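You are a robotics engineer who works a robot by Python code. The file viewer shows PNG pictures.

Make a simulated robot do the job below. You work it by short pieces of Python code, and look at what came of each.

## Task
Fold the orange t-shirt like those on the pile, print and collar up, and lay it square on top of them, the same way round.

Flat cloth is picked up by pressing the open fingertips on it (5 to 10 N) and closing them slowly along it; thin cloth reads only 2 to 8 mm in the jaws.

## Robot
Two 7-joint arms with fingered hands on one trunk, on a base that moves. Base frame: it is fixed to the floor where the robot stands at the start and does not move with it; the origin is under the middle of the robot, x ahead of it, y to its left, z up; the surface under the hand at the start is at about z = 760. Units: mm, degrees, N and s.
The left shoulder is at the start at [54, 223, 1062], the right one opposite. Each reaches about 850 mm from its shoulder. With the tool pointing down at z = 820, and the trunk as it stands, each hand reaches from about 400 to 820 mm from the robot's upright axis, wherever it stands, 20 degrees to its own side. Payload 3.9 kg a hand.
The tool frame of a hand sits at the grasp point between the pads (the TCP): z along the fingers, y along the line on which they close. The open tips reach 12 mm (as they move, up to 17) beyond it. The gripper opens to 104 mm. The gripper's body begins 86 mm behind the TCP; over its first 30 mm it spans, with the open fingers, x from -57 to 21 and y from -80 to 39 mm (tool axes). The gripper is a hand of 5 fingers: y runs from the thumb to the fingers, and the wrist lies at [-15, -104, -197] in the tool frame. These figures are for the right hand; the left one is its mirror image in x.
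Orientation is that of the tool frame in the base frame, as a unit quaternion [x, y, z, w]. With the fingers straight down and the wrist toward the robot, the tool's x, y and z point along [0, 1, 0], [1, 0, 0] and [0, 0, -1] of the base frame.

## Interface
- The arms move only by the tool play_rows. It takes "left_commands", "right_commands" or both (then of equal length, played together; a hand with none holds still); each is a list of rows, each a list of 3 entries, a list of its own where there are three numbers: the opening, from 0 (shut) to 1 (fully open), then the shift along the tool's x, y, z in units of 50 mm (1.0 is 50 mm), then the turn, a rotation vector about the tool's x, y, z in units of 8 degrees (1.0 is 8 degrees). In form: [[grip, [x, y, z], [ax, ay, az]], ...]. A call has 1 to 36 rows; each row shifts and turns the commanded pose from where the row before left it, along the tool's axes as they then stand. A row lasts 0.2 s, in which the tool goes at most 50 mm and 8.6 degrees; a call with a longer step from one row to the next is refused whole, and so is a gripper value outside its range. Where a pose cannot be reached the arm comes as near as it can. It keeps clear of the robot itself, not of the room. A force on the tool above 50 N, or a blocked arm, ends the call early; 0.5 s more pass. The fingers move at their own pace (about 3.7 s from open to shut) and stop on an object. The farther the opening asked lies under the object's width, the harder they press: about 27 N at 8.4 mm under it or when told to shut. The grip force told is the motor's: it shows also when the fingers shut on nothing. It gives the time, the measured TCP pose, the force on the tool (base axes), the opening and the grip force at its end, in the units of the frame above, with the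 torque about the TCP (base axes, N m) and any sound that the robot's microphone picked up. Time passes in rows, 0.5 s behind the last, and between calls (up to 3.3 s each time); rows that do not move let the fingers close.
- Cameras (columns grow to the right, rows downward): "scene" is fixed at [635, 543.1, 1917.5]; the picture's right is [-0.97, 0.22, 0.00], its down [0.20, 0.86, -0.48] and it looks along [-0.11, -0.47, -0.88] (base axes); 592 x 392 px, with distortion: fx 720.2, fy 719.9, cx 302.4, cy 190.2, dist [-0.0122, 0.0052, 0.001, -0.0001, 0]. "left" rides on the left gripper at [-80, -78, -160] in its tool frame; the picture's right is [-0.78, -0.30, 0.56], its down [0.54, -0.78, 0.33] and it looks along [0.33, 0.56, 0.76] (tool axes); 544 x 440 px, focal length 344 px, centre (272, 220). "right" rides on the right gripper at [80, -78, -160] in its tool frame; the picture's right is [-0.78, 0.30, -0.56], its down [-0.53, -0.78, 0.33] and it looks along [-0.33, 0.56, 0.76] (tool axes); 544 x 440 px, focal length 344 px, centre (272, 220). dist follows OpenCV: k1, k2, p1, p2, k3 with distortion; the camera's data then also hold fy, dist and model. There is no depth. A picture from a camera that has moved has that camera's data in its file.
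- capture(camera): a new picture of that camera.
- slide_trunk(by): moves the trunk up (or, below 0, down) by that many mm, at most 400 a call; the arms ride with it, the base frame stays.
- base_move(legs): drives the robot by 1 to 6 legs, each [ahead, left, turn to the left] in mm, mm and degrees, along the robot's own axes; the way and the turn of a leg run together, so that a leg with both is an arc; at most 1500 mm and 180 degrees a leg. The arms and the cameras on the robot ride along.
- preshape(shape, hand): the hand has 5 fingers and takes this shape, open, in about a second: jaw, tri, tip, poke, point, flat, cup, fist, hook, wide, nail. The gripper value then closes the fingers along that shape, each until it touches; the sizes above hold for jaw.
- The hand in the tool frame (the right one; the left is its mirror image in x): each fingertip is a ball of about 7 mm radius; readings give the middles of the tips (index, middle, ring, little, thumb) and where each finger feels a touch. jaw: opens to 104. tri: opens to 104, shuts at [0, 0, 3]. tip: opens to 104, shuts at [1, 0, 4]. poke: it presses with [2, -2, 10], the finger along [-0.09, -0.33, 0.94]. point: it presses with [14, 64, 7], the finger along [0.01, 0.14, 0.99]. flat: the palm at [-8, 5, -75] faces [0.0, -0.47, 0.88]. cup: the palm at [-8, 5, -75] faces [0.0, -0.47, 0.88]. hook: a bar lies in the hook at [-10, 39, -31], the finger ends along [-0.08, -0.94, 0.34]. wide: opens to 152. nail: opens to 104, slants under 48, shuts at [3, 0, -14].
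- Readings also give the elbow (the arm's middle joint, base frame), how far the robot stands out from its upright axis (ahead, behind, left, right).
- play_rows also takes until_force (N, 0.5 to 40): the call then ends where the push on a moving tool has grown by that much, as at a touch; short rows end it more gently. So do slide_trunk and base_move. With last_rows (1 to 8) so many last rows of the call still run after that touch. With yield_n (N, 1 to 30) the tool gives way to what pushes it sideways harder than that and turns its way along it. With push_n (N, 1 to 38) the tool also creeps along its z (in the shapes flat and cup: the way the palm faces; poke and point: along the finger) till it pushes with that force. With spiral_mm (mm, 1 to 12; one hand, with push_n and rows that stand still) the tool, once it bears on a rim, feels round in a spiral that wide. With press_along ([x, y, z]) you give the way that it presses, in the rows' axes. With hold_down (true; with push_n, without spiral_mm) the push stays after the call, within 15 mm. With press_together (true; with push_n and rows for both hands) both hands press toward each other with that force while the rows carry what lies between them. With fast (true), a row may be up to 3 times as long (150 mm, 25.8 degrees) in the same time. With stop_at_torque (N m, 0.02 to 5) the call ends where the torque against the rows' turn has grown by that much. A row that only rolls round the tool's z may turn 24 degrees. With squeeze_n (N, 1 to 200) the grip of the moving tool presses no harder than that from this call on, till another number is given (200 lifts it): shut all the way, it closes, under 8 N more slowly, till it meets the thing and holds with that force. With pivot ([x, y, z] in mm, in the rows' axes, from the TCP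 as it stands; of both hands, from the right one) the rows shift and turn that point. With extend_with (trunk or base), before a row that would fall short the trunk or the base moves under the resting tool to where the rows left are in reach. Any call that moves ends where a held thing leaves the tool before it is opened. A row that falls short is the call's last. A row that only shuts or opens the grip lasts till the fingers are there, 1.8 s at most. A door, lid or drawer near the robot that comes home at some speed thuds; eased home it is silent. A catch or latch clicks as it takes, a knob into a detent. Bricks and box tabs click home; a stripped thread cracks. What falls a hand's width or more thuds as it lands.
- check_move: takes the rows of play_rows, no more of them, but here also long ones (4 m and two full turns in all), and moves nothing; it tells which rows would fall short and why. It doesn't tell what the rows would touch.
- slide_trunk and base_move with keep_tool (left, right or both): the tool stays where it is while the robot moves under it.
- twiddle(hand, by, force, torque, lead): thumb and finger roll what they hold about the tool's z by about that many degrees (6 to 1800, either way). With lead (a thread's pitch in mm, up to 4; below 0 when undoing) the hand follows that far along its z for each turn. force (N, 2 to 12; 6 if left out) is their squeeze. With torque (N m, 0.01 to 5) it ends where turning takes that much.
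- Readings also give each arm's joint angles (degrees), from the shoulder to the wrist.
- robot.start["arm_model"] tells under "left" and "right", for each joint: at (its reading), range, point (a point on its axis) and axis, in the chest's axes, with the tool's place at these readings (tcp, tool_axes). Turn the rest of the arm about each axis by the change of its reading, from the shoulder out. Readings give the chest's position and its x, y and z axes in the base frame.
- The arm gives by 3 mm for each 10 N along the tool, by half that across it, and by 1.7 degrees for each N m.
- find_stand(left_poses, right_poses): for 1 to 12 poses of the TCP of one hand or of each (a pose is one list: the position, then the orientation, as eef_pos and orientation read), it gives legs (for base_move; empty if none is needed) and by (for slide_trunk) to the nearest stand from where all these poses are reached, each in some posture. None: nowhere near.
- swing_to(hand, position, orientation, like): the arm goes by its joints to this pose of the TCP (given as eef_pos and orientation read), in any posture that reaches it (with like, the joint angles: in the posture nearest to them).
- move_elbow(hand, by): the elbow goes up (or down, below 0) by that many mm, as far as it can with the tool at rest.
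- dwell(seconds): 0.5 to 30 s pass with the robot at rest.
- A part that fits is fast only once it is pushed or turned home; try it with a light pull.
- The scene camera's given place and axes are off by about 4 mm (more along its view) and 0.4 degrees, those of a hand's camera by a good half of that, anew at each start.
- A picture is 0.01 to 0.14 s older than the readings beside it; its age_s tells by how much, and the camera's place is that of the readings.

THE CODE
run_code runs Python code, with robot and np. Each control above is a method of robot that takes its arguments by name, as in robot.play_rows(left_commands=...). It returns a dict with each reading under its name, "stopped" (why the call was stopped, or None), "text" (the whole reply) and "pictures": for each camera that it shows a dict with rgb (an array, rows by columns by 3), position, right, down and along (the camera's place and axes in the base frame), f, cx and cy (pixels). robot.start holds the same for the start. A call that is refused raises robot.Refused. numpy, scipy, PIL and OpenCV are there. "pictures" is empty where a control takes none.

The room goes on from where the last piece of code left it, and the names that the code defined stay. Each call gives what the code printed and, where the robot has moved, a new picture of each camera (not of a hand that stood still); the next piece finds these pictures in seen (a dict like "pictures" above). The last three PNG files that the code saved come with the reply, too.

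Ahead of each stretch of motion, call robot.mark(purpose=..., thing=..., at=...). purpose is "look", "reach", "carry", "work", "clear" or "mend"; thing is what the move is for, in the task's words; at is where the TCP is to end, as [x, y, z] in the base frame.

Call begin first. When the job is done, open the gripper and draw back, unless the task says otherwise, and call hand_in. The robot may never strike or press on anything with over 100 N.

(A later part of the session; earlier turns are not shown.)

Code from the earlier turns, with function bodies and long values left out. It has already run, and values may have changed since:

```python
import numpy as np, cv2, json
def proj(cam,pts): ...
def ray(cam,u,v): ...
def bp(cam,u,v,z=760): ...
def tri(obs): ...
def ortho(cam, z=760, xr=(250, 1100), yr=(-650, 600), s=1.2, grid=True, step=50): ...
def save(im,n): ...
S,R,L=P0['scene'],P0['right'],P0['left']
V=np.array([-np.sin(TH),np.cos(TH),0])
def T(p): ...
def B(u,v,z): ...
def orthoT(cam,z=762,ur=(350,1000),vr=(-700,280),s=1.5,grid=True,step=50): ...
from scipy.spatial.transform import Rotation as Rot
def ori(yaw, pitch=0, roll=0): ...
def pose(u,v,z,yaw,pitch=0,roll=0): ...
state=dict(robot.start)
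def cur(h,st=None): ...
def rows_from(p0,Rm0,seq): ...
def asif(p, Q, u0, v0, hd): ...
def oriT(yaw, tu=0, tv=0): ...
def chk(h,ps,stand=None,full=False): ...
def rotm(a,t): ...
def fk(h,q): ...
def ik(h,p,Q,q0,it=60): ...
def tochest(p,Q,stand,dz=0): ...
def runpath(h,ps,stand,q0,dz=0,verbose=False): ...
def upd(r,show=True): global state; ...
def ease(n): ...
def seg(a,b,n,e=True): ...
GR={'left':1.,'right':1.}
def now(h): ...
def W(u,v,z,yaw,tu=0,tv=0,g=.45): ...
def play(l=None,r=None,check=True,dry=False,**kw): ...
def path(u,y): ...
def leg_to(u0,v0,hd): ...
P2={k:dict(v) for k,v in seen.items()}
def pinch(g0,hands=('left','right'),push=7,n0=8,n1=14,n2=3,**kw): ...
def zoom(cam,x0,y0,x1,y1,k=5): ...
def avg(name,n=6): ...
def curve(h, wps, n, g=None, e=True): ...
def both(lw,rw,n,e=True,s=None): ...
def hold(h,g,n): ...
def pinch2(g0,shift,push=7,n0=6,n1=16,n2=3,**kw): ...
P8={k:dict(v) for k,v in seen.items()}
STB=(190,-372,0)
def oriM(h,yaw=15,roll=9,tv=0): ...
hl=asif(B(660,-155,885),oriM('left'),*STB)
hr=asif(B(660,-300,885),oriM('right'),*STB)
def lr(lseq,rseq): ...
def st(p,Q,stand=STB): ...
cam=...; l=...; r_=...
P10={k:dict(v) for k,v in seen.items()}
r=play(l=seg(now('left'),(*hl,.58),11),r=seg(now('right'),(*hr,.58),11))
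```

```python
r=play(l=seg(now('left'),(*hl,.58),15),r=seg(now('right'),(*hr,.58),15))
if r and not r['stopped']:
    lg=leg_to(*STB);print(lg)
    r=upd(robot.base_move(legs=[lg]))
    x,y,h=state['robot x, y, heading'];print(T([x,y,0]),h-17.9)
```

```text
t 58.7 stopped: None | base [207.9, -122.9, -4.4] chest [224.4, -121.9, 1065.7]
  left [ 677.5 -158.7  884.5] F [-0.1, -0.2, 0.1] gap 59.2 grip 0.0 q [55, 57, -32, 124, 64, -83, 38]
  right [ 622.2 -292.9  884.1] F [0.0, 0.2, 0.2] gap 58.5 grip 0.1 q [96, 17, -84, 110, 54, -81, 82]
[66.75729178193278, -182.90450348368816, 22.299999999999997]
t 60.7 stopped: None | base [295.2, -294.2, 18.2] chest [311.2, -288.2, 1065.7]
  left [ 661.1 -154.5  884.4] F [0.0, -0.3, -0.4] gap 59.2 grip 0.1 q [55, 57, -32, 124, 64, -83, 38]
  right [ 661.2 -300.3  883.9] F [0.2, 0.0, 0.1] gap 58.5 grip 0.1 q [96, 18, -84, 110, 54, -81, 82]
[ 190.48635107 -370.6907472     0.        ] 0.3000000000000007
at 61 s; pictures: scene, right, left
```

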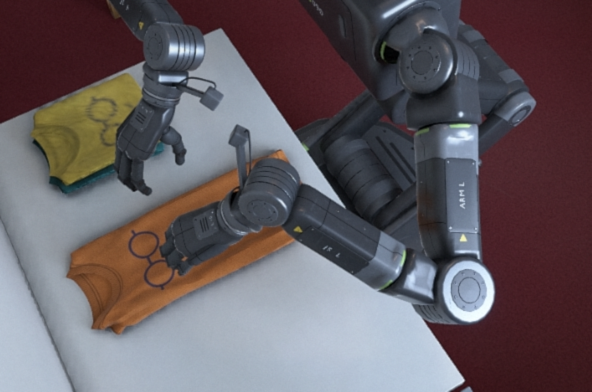

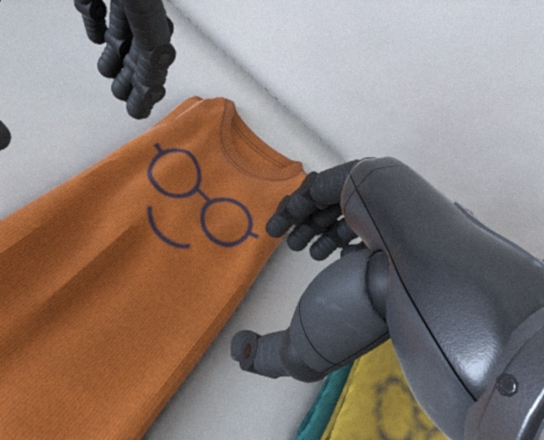

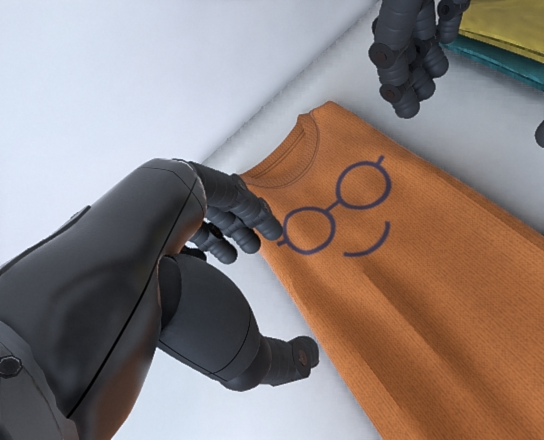

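```python
P11={k:dict(v) for k,v in seen.items()}
save(np.hstack([orthoT(P11[k],769,(400,960),(-380,-70),2) for k in('scene','left','right')]),'a')
for n,o in {'bridge':[(P11['left'],335,204),(P11['right'],202.5,196)],'templeR':[(P11['left'],382,156),(P11['right'],258,237)],'smileL':[(P11['left'],345,254),(P11['right'],150,207)],'smileR':[(P11['left'],387,222),(P11['right'],189,246)]}.items():
    p,e=tri(o);print(n,T(p).round(1),e)
save(np.hstack([orthoT(P8['left'],792,(560,900),(-660,-380),2.2),orthoT(P11['right'],792,(560,900),(-660,-380),2.2),orthoT(P2['left'],792,(560,900),(-660,-380),2.2)]),'b')
for n,o in {'neckL':[(P8['left'],337.5,197),(R,284,142.5)],'neckR':[(P8['left'],317.5,142.5),(R,326.5,161.5)]}.items():
    p,e=tri(o);print(n,T(p).round(1),e)
```

```text
bridge [ 748.3 -222.4  767.5] [array([-0.7, -0.8]), array([-0.7,  0.8])]
templeR [ 759.4 -289.8  759.6] [array([-0.9, -1. ]), array([-0.9,  1. ])]
smileL [ 704.7 -196.8  764.1] [array([-1.3, -1.5]), array([-1.5,  1.4])]
smileR [ 705.4 -245.3  754.4] [array([-1. , -1.1]), array([-1.1,  1.1])]
neckL [ 825.7 -452.4  794.1] [array([-0.9, -1.2]), array([-0.9,  0.2])]
neckR [ 826.5 -552.3  794.5] [array([-1.7, -1.9]), array([-1.7,  0.5])]
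at 61 s; pictures: a.png, b.png
```

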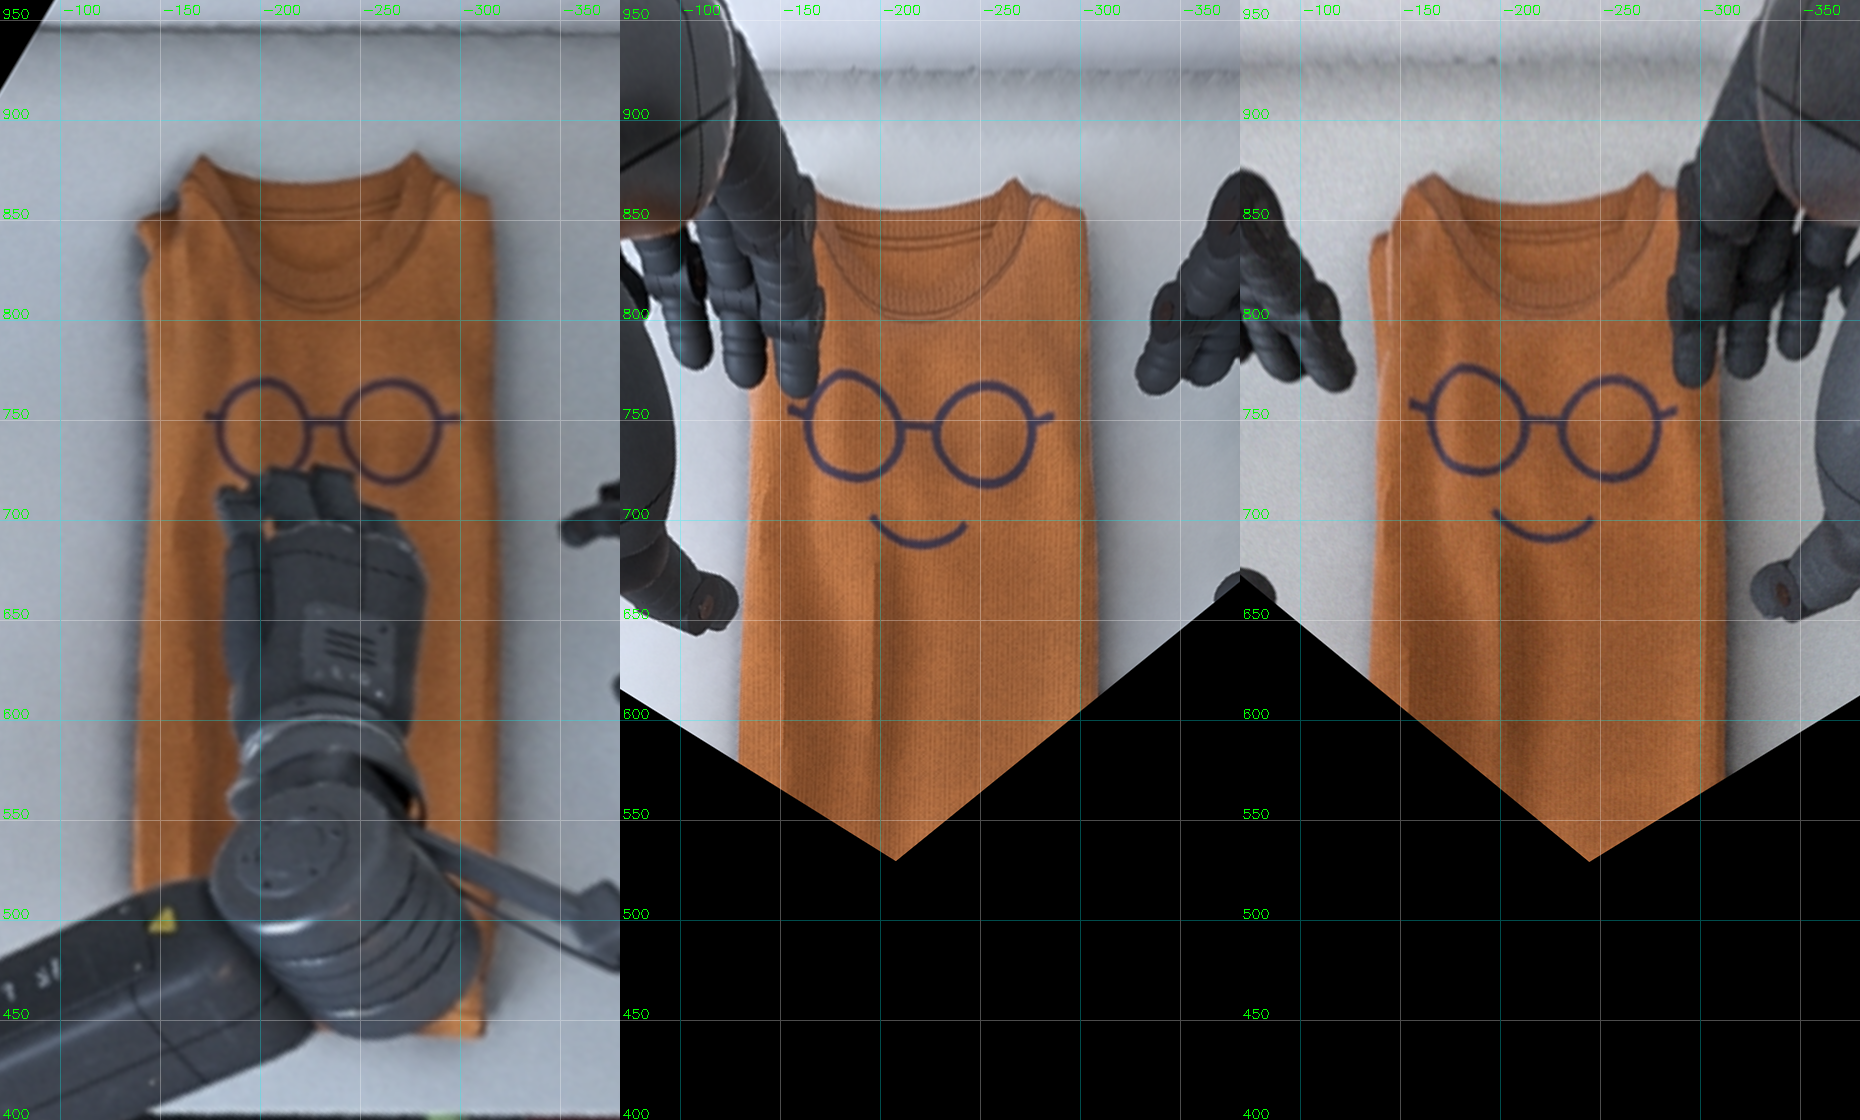

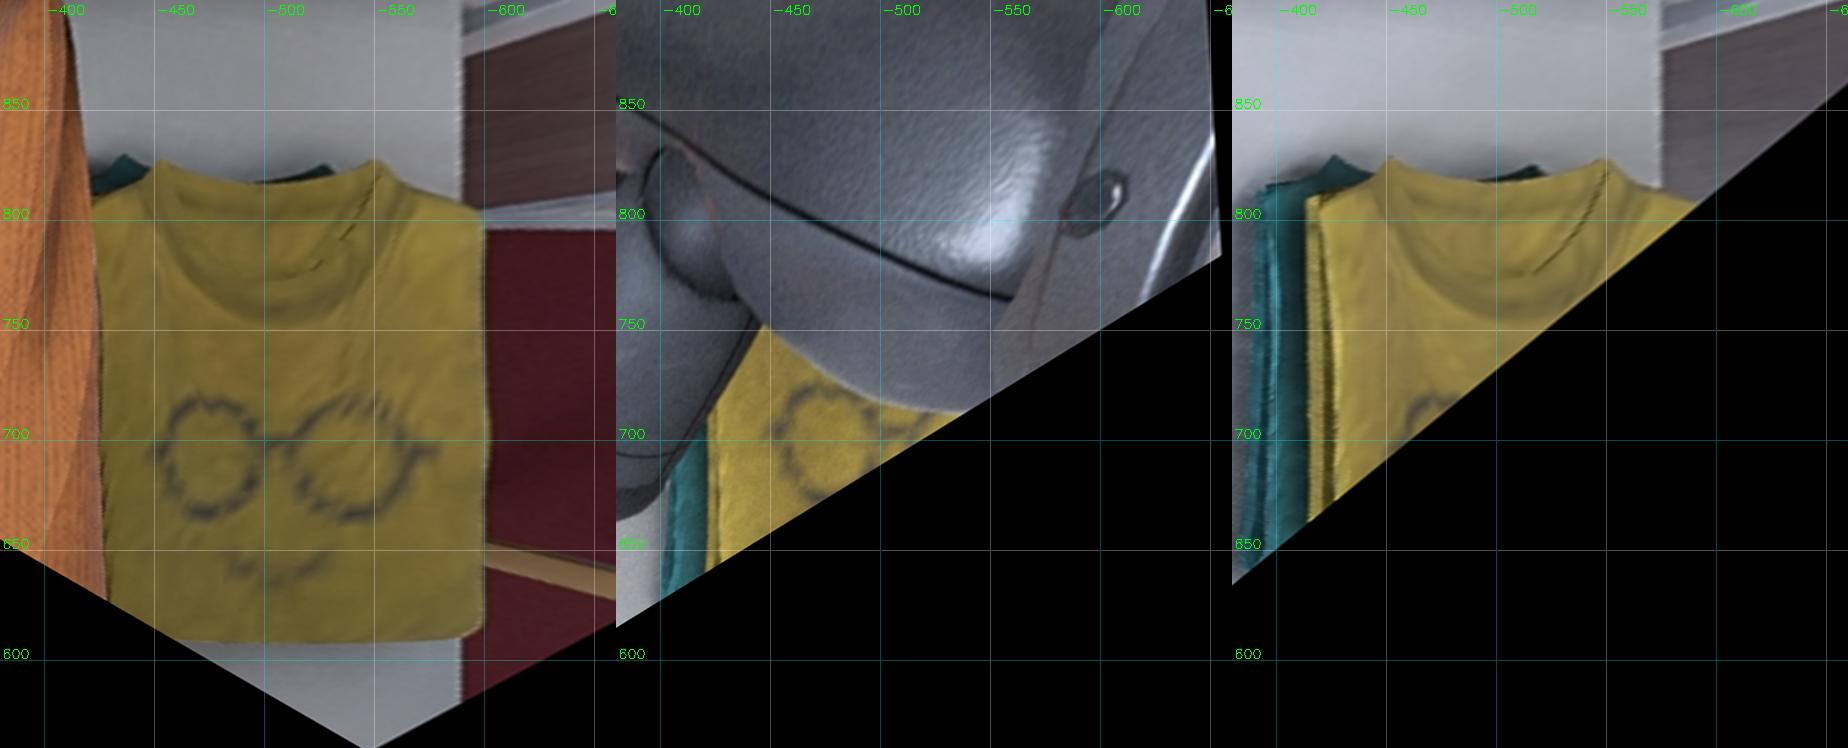

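```python
def oriM(h,yaw=13,roll=9,tv=0,pitch=0):
    s=1 if h=='right' else -1
    return Rot.from_rotvec(np.radians(tv)*V).as_matrix()@ori(s*yaw,pitch,s*roll)
robot.mark(purpose='reach',thing='orange t-shirt',at=[float(x) for x in B(651,-153,776)])
lt=(B(651,-153,789),oriM('left',pitch=-1.2),.58);rt=(B(651,-290,789),oriM('right',pitch=-1.2),.58)
print('camera distance',np.linalg.norm(cam(lt,-1)-cam(rt,1)))
r=play(l=seg(now('left'),lt,6),r=seg(now('right'),rt,6))
if r and not r['stopped']:
    r=pinch2(.58,{'left':0*V,'right':0*V},push=8,n0=8,n1=15);print(state['left_fingertips'],state['right_fingertips'])
```

```text
camera distance 63.68808074014899
t 62.9 stopped: None | base [295.2, -294.3, 18.2] chest [310.6, -287.7, 1065.0]
  left [ 650.9 -152.1  789.5] F [0.2, -0.1, 0.0] gap 59.2 grip 0.0 q [39, 59, -35, 125, 51, -69, 41]
  right [ 650.2 -289.5  789.2] F [0.1, 0.0, 0.3] gap 58.5 grip 0.0 q [86, 16, -92, 110, 40, -77, 89]
t 69.8 stopped: None | base [295.2, -294.3, 18.2] chest [309.6, -288.6, 1065.2]
  left [ 652.1 -156.3  773.4] F [1.8, 0.1, 8.7] gap 13.3 grip 27.2 q [37, 58, -36, 124, 48, -67, 41]
  right [ 651.4 -286.   774.8] F [1.2, 1.1, 8.9] gap 12.2 grip 27.5 q [85, 15, -93, 108, 37, -76, 89]
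[[-6.2, 14.5, 3.2], [11.2, 14.8, 1.8], [27.3, 10.1, 0.3], [42.6, 12.0, -12.0], [-0.4, -4.8, 0.8]] [[6.3, 12.3, 3.2], [-10.9, 14.4, 2.2], [-28.1, 10.4, 0.3], [-42.5, 10.9, -12.4], [0.9, -3.5, 0.6]]
at 70 s; pictures: scene, right, left
```

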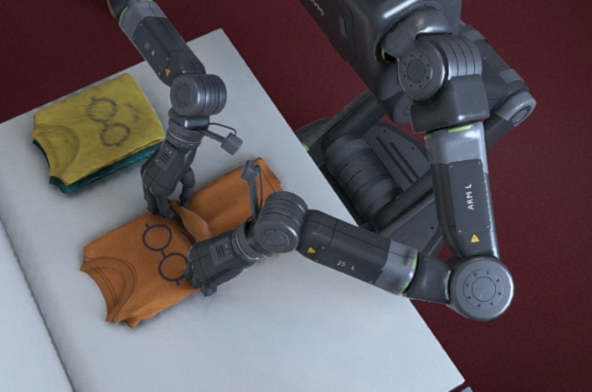

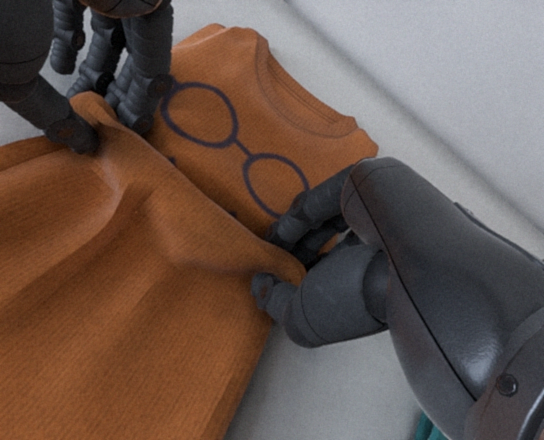

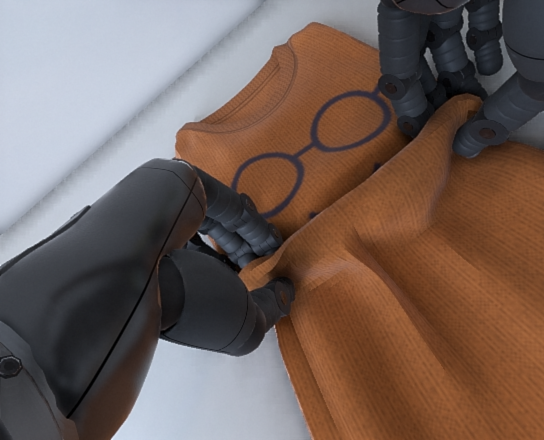

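```python
def curve(h,wps,n,g=None,e=True):
    p,Q=cur(h);Ps=[p]+[B(*w[:3]) for w in wps]
    Qs=[Q]+[w[3] if isinstance(w[3],np.ndarray) else oriT(*w[3:6]) for w in wps];Gs=[GR[h]]+[w[-1] for w in wps]
    return Ps,Qs,Gs
def pair(wp,n,sep=139,g=0,**kw):
    return both([(u,v+sep/2,z,oriM('left',tv=t),g) for u,v,z,t in wp],[(u,v-sep/2,z,oriM('right',tv=t),g) for u,v,z,t in wp],n,**kw)
robot.mark(purpose='work',thing='orange t-shirt',at=[float(x) for x in B(812,-152,1030)])
l,r_=pair([(665,-221,803,0),(730,-221,872,-4),(797,-221,955,-10),(812,-223,1030,-15)],22,sep=138)
r=play(l=l,r=r_)
```

```text
t 75.5 stopped: None | base [295.2, -294.3, 18.2] chest [311.8, -287.5, 1065.3]
  left [ 812.3 -154.6 1023.2] F [0.3, -1.0, -0.5] gap 7.4 grip 26.8 q [79, 40, -34, 96, 56, -84, 24]
  right [ 812.3 -292.9 1023.6] F [-0.2, 1.3, -0.3] gap 3.0 grip 26.6 q [108, 11, -78, 82, 55, -73, 62]
at 75 s; pictures: scene, right, left
```

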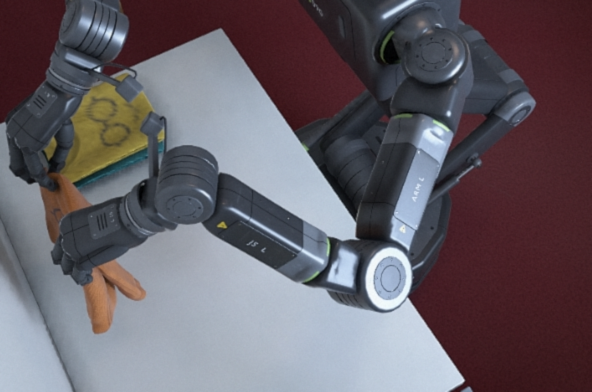

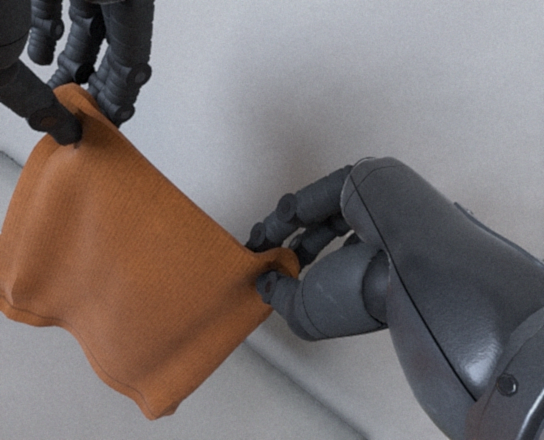

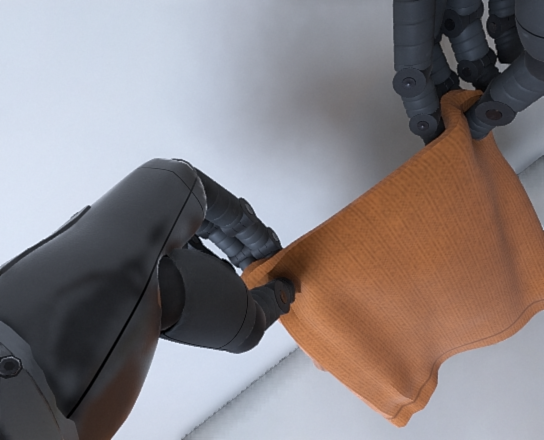

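```python
P12={k:dict(v) for k,v in seen.items()}
print(state['left_fingertips'],state['right_fingertips'])
save(zoom(P12['scene'],0,130,190,360,6),'a');save(zoom(P12['left'],220,60,544,440,4),'b');save(zoom(P12['right'],0,60,340,440,4),'c')
for n,o in {'hemL':[(P12['left'],401,427),(P12['scene'],143,298)],'hemR':[(P12['right'],153,419),(P12['left'],544,300)],'hemL2':[(P12['left'],401,427),(P12['right'],0,308)],'hemmid':[(P12['left'],440,362),(P12['right'],66,330)]}.items():
    p,e=tri(o);print(n,T(p).round(1),e)
for z in(800,820,840):print(z,T(bp(P12['scene'],100,333,z)).round(),T(bp(P12['scene'],143,298,z)).round(),T(bp(P12['right'],153,419,z)).round(),T(bp(P12['left'],323,371,z)).round())
```

```text
[[-3.6, 13.6, 5.5], [11.7, 14.2, 4.1], [27.0, 7.5, 0.5], [42.7, 9.4, -12.5], [0.7, -3.6, 1.6]] [[13.5, 9.7, 3.8], [-11.9, 12.7, 3.9], [-27.7, 4.9, 0.4], [-43.0, 7.0, -12.1], [0.5, -0.2, 0.0]]
hemL [ 780.2 -141.9  838.3] [array([-2.5, -8.9]), array([ 4.1, -0.2])]
hemR [ 817.3 -327.3  730. ] [array([ 0.9, -1.4]), array([1.4, 1.1])]
hemL2 [ 810.1 -122.8  725.5] [array([-2.6, -4.7]), array([-4.8,  3.2])]
hemmid [ 811.7 -199.1  793.1] [array([-1.1, -1.3]), array([-1.2,  1.2])]
800 [ 870. -143.  800.] [ 786. -161.  800.] [ 795. -316.  800.] [871. -95. 800.]
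820 [ 868. -135.  820.] [ 786. -153.  820.] [ 789. -313.  820.] [ 861. -100.  820.]
840 [ 867. -126.  840.] [ 786. -144.  840.] [ 783. -310.  840.] [ 850. -105.  840.]
at 75 s; pictures: a.png, b.png, c.png
```

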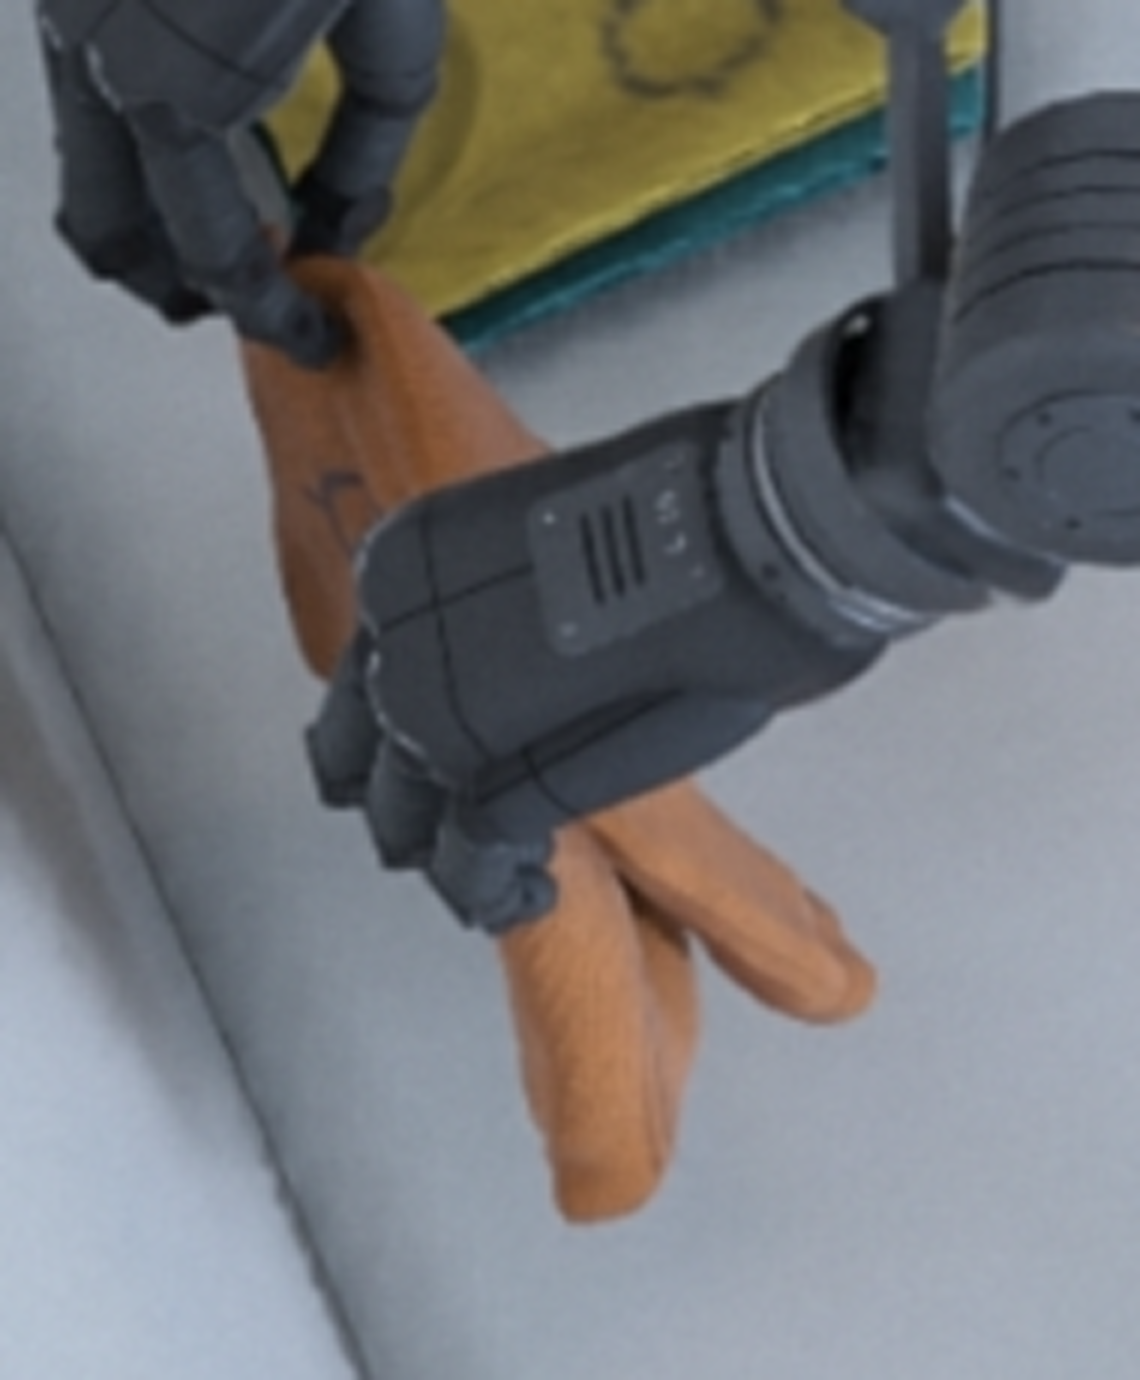

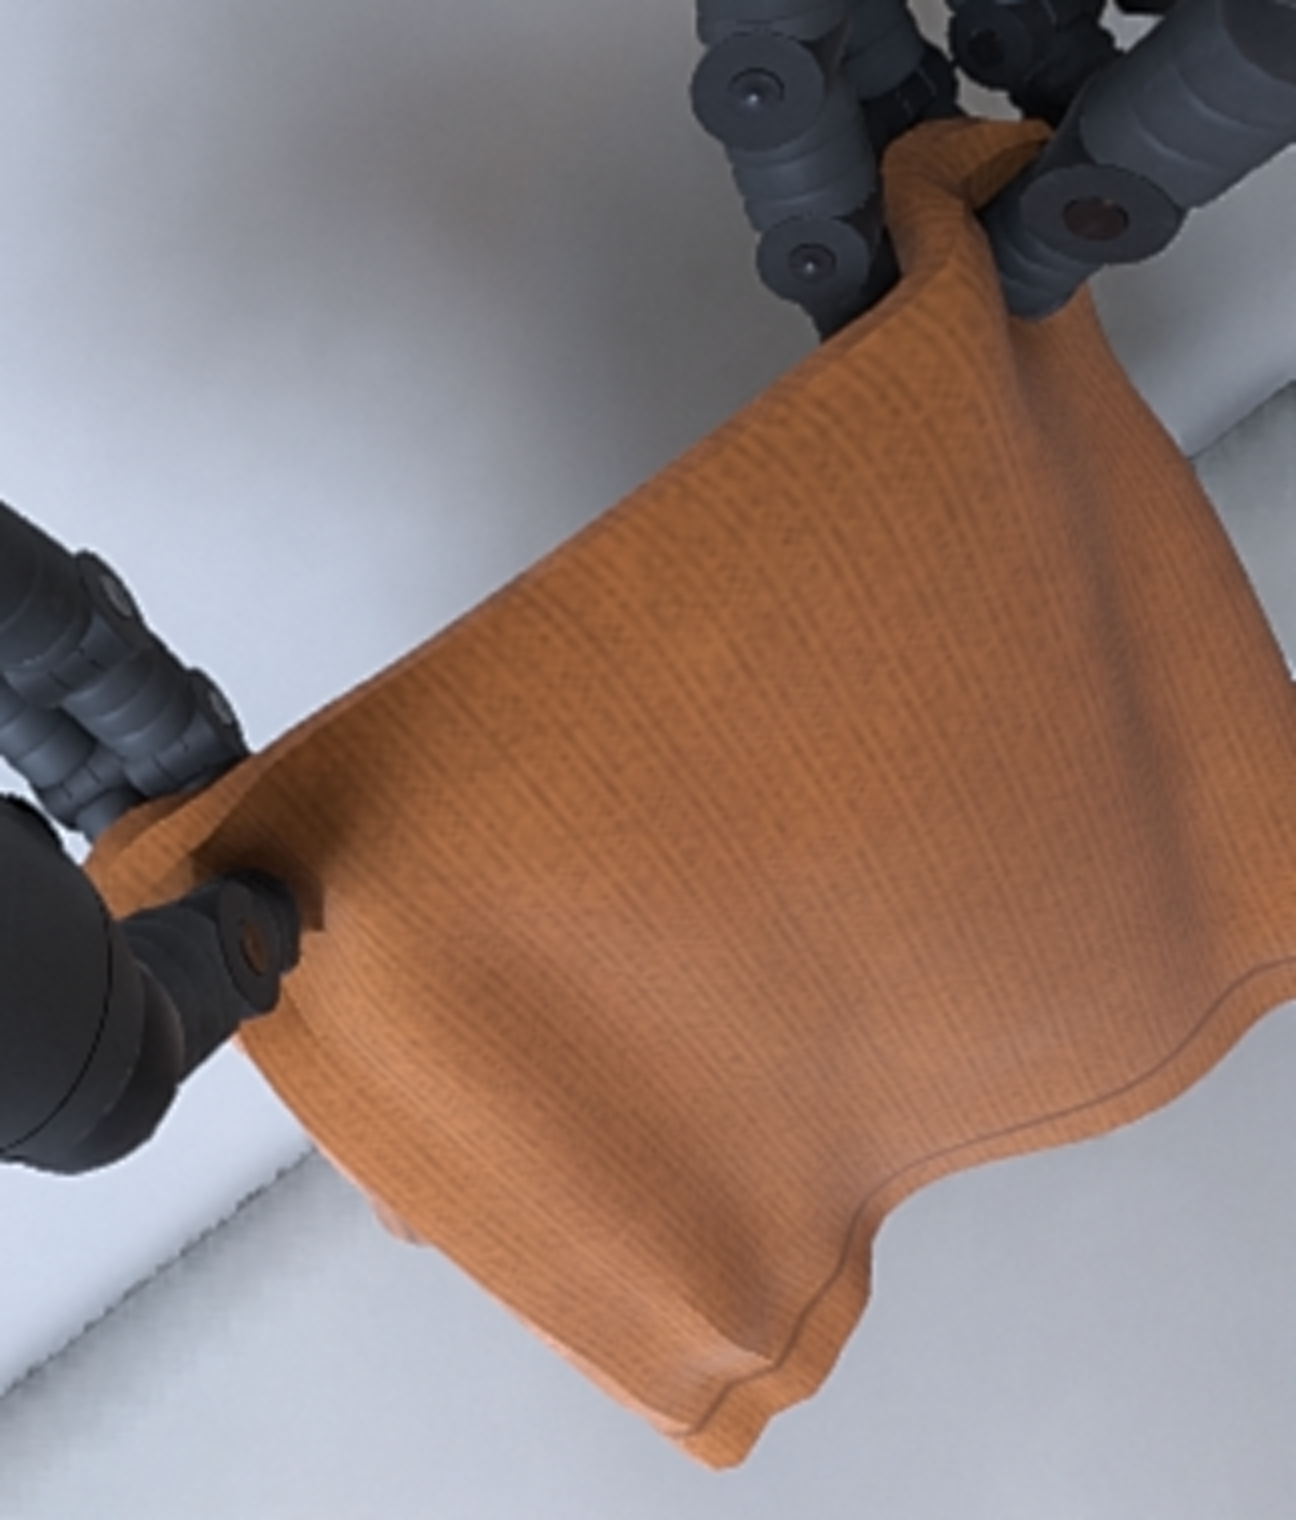

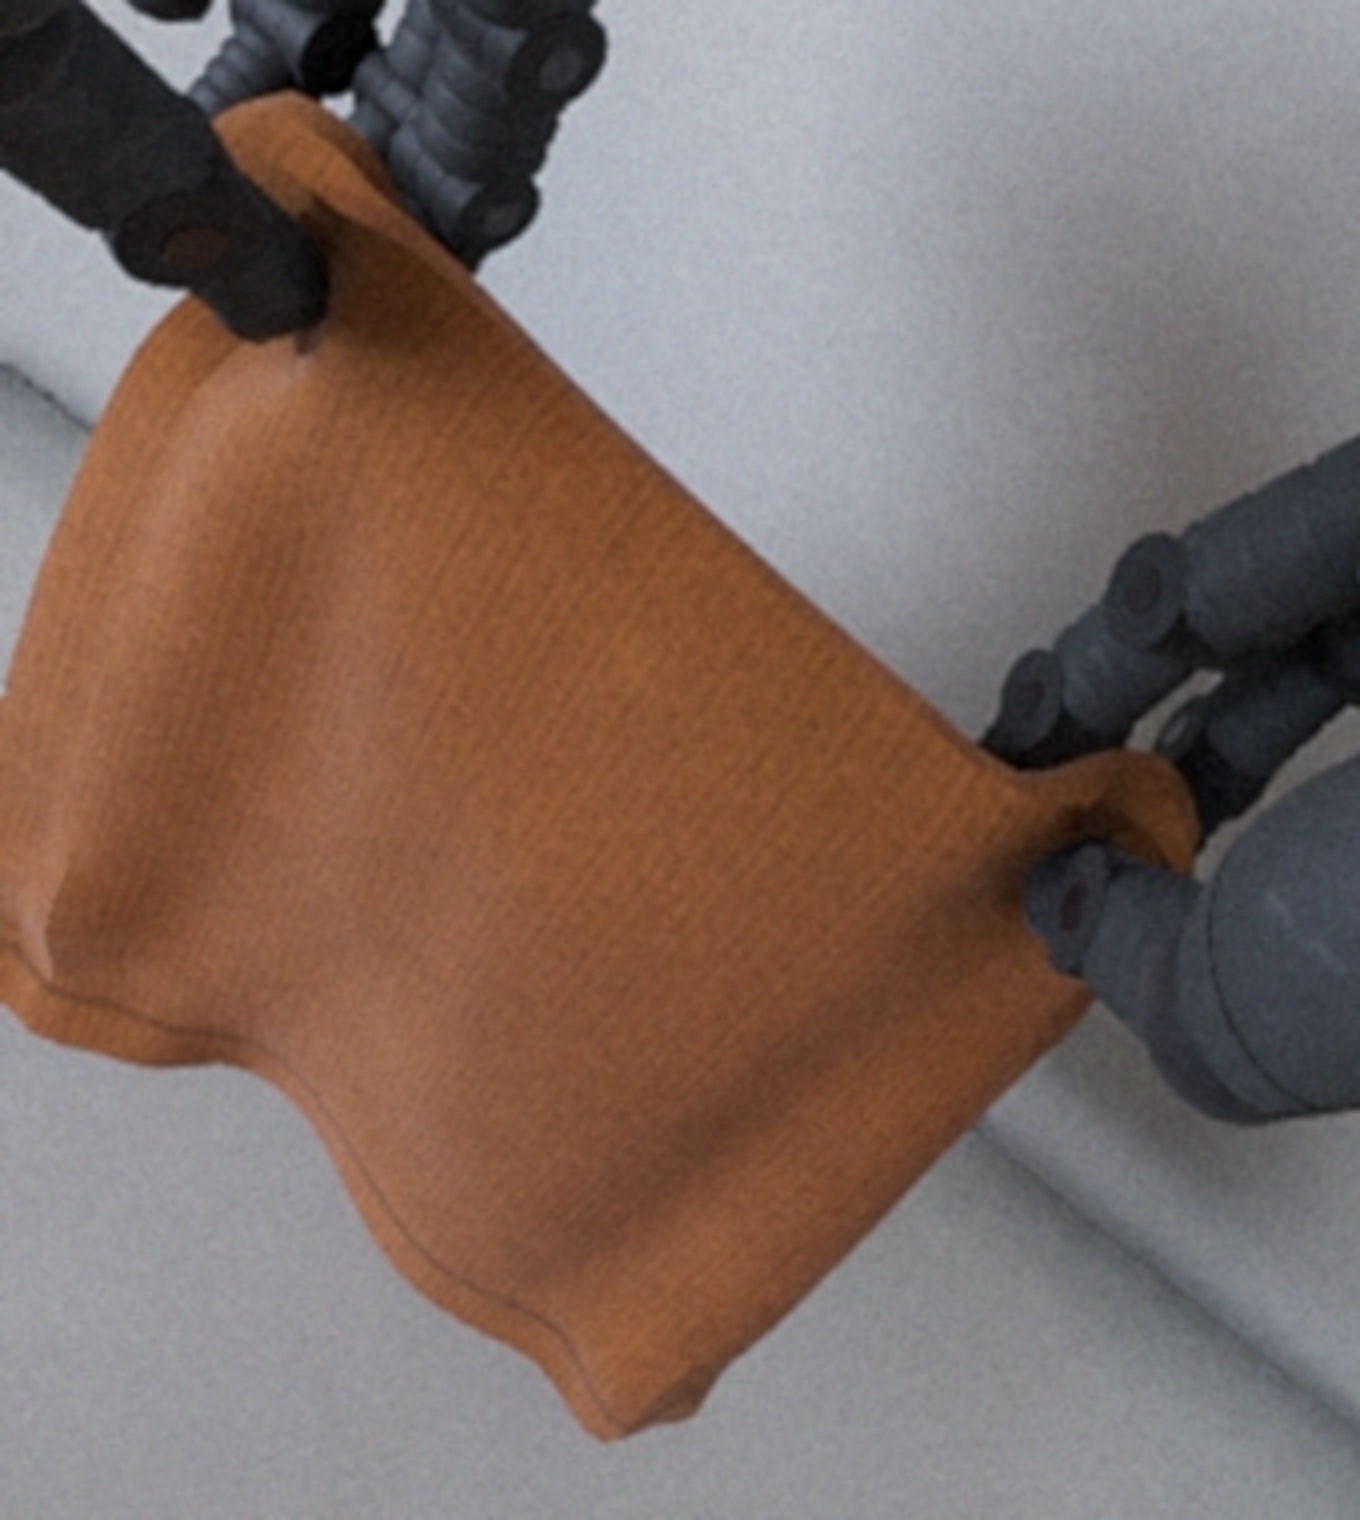

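```python
robot.mark(purpose='carry',thing='orange t-shirt',at=[float(x) for x in B(845,-443,1015)])
l,r_=pair([(828,-370,1028,-17),(845,-510,1018,-19)],18,sep=136)
r=play(l=l,r=r_)
```

```text
t 80.4 stopped: None | base [295.2, -294.3, 18.2] chest [312.8, -290.1, 1065.1]
  left [ 845.6 -442.5 1018.5] F [0.2, -0.9, -0.7] gap 7.4 grip 26.4 q [89, 3, -52, 78, 31, -81, 44]
  right [ 845.2 -579.  1018.4] F [-0.2, 1.0, -0.2] gap 3.0 grip 26.8 q [102, 50, -74, 93, 68, -58, 34]
at 80 s; pictures: scene, right, left
```

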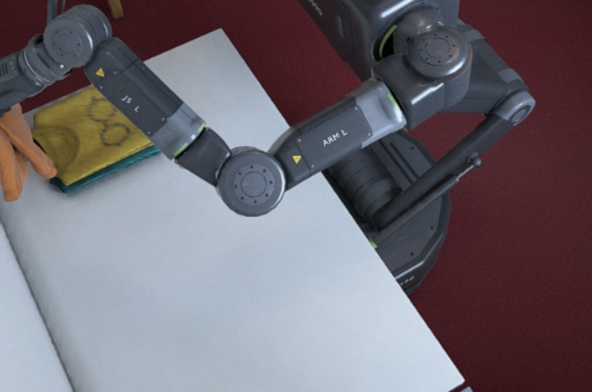

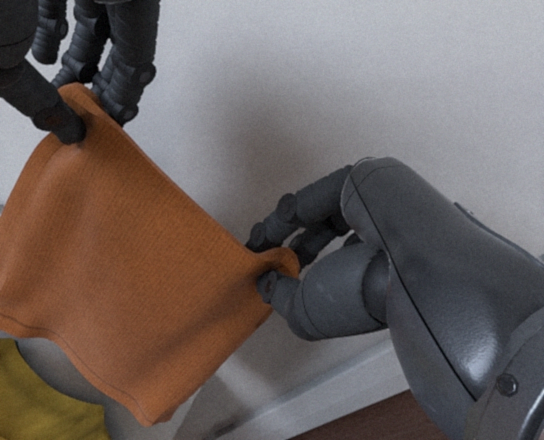

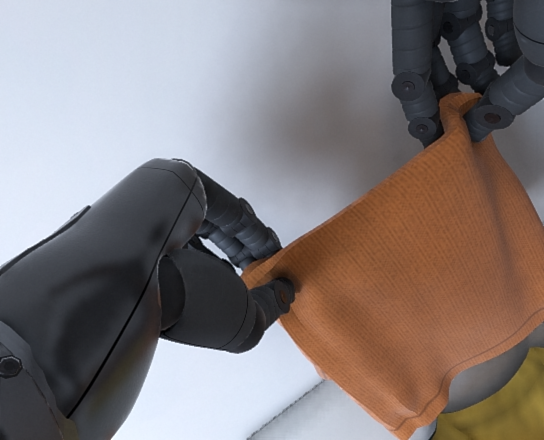

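```python
P13={k:dict(v) for k,v in seen.items()}
for z in(815,830):print(z,T(bp(P13['scene'],54,175,z)).round(),T(bp(P13['right'],145,425,z)).round(),T(bp(P13['left'],403,439,z)).round(),T(bp(P13['scene'],10,200,z)).round())
robot.mark(purpose='carry',thing='orange t-shirt',at=[float(x) for x in B(720,-443,925)])
l,r_=pair([(836,-510.5,990,-21),(800,-510.5,972,-24),(765,-510.5,956,-27),(720,-510.5,920,-32)],16,sep=136)
r=play(l=l,r=r_)
```

```text
815 [ 825. -444.  815.] [ 830. -597.  815.] [ 820. -420.  815.] [ 909. -436.  815.]
830 [ 824. -434.  830.] [ 825. -595.  830.] [ 815. -423.  830.] [ 907. -426.  830.]
t 84.1 stopped: None | base [295.2, -294.3, 18.2] chest [311.6, -290.7, 1065.0]
  left [ 719.3 -442.5  919.8] F [0.6, -0.7, -0.3] gap 7.4 grip 26.9 q [70, 12, -66, 116, 6, -88, 62]
  right [ 719.7 -577.8  920.2] F [-0.1, 1.0, 0.2] gap 3.0 grip 27.3 q [81, 70, -75, 131, 26, -49, 67]
at 84 s; pictures: scene, right, left
```

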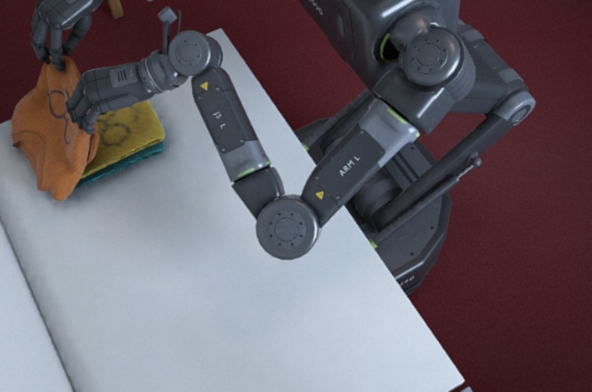

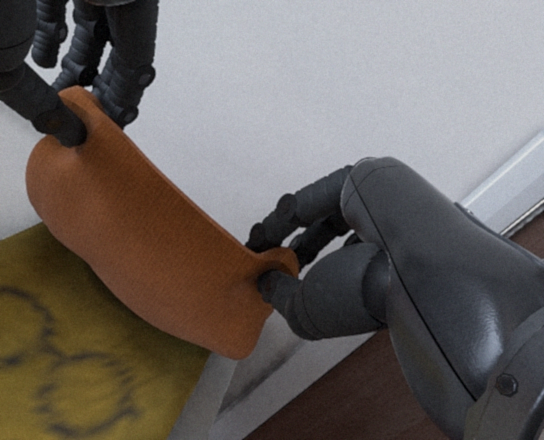

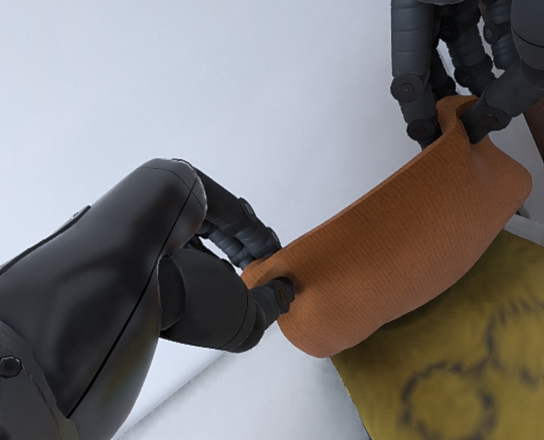

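```python
P14={k:dict(v) for k,v in seen.items()}
save(zoom(P14['scene'],0,20,190,220,7),'a')
save(np.hstack([orthoT(P14[k],800,(600,940),(-660,-360),2) for k in('scene','left','right')]),'b')
for tv in (-32,-38,-44):
    l,r_=pair([(668,-510.5,862,(tv-32)/2),(645,-510.5,833,tv),(631,-510.5,817,tv),(600,-510.5,840,tv),(590,-510.5,900,-20)],20,sep=136)
    print(tv,lr(l,r_))
print(state['left_elbow'],state['right_elbow'])
```

```text
-32 right hand would fall short: row 12, 13, 14, 15, 16, 17, 18, 19 (row 12: joint 4 at its end (1 is at the shoulder); short by 14.0 mm and 0.0 degrees; the last pose is in reach with the trunk moved by 100.0 mm; with extend_with the robot looks for a place from which the rows are in reach)
-38 right hand would fall short: row 12, 13, 14, 15, 16, 17, 18, 19, 20 (row 12: joint 4 at its end (1 is at the shoulder); short by 15.0 mm and 0.0 degrees; the last pose is in reach with the trunk moved by 100.0 mm; with extend_with the robot looks for a place from which the rows are in reach)
-44 right hand would fall short: row 12, 13, 14, 15, 16, 17, 18, 19, 20 (row 12: joint 4 at its end (1 is at the shoulder); short by 12.0 mm and 0.0 degrees; the last pose is in reach with the trunk moved by 100.0 mm; with extend_with the robot looks for a place from which the rows are in reach)
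[537.0, 72.0, 911.0] [627.0, -739.0, 1025.0]
at 85 s; pictures: scene, a.png, b.png
```

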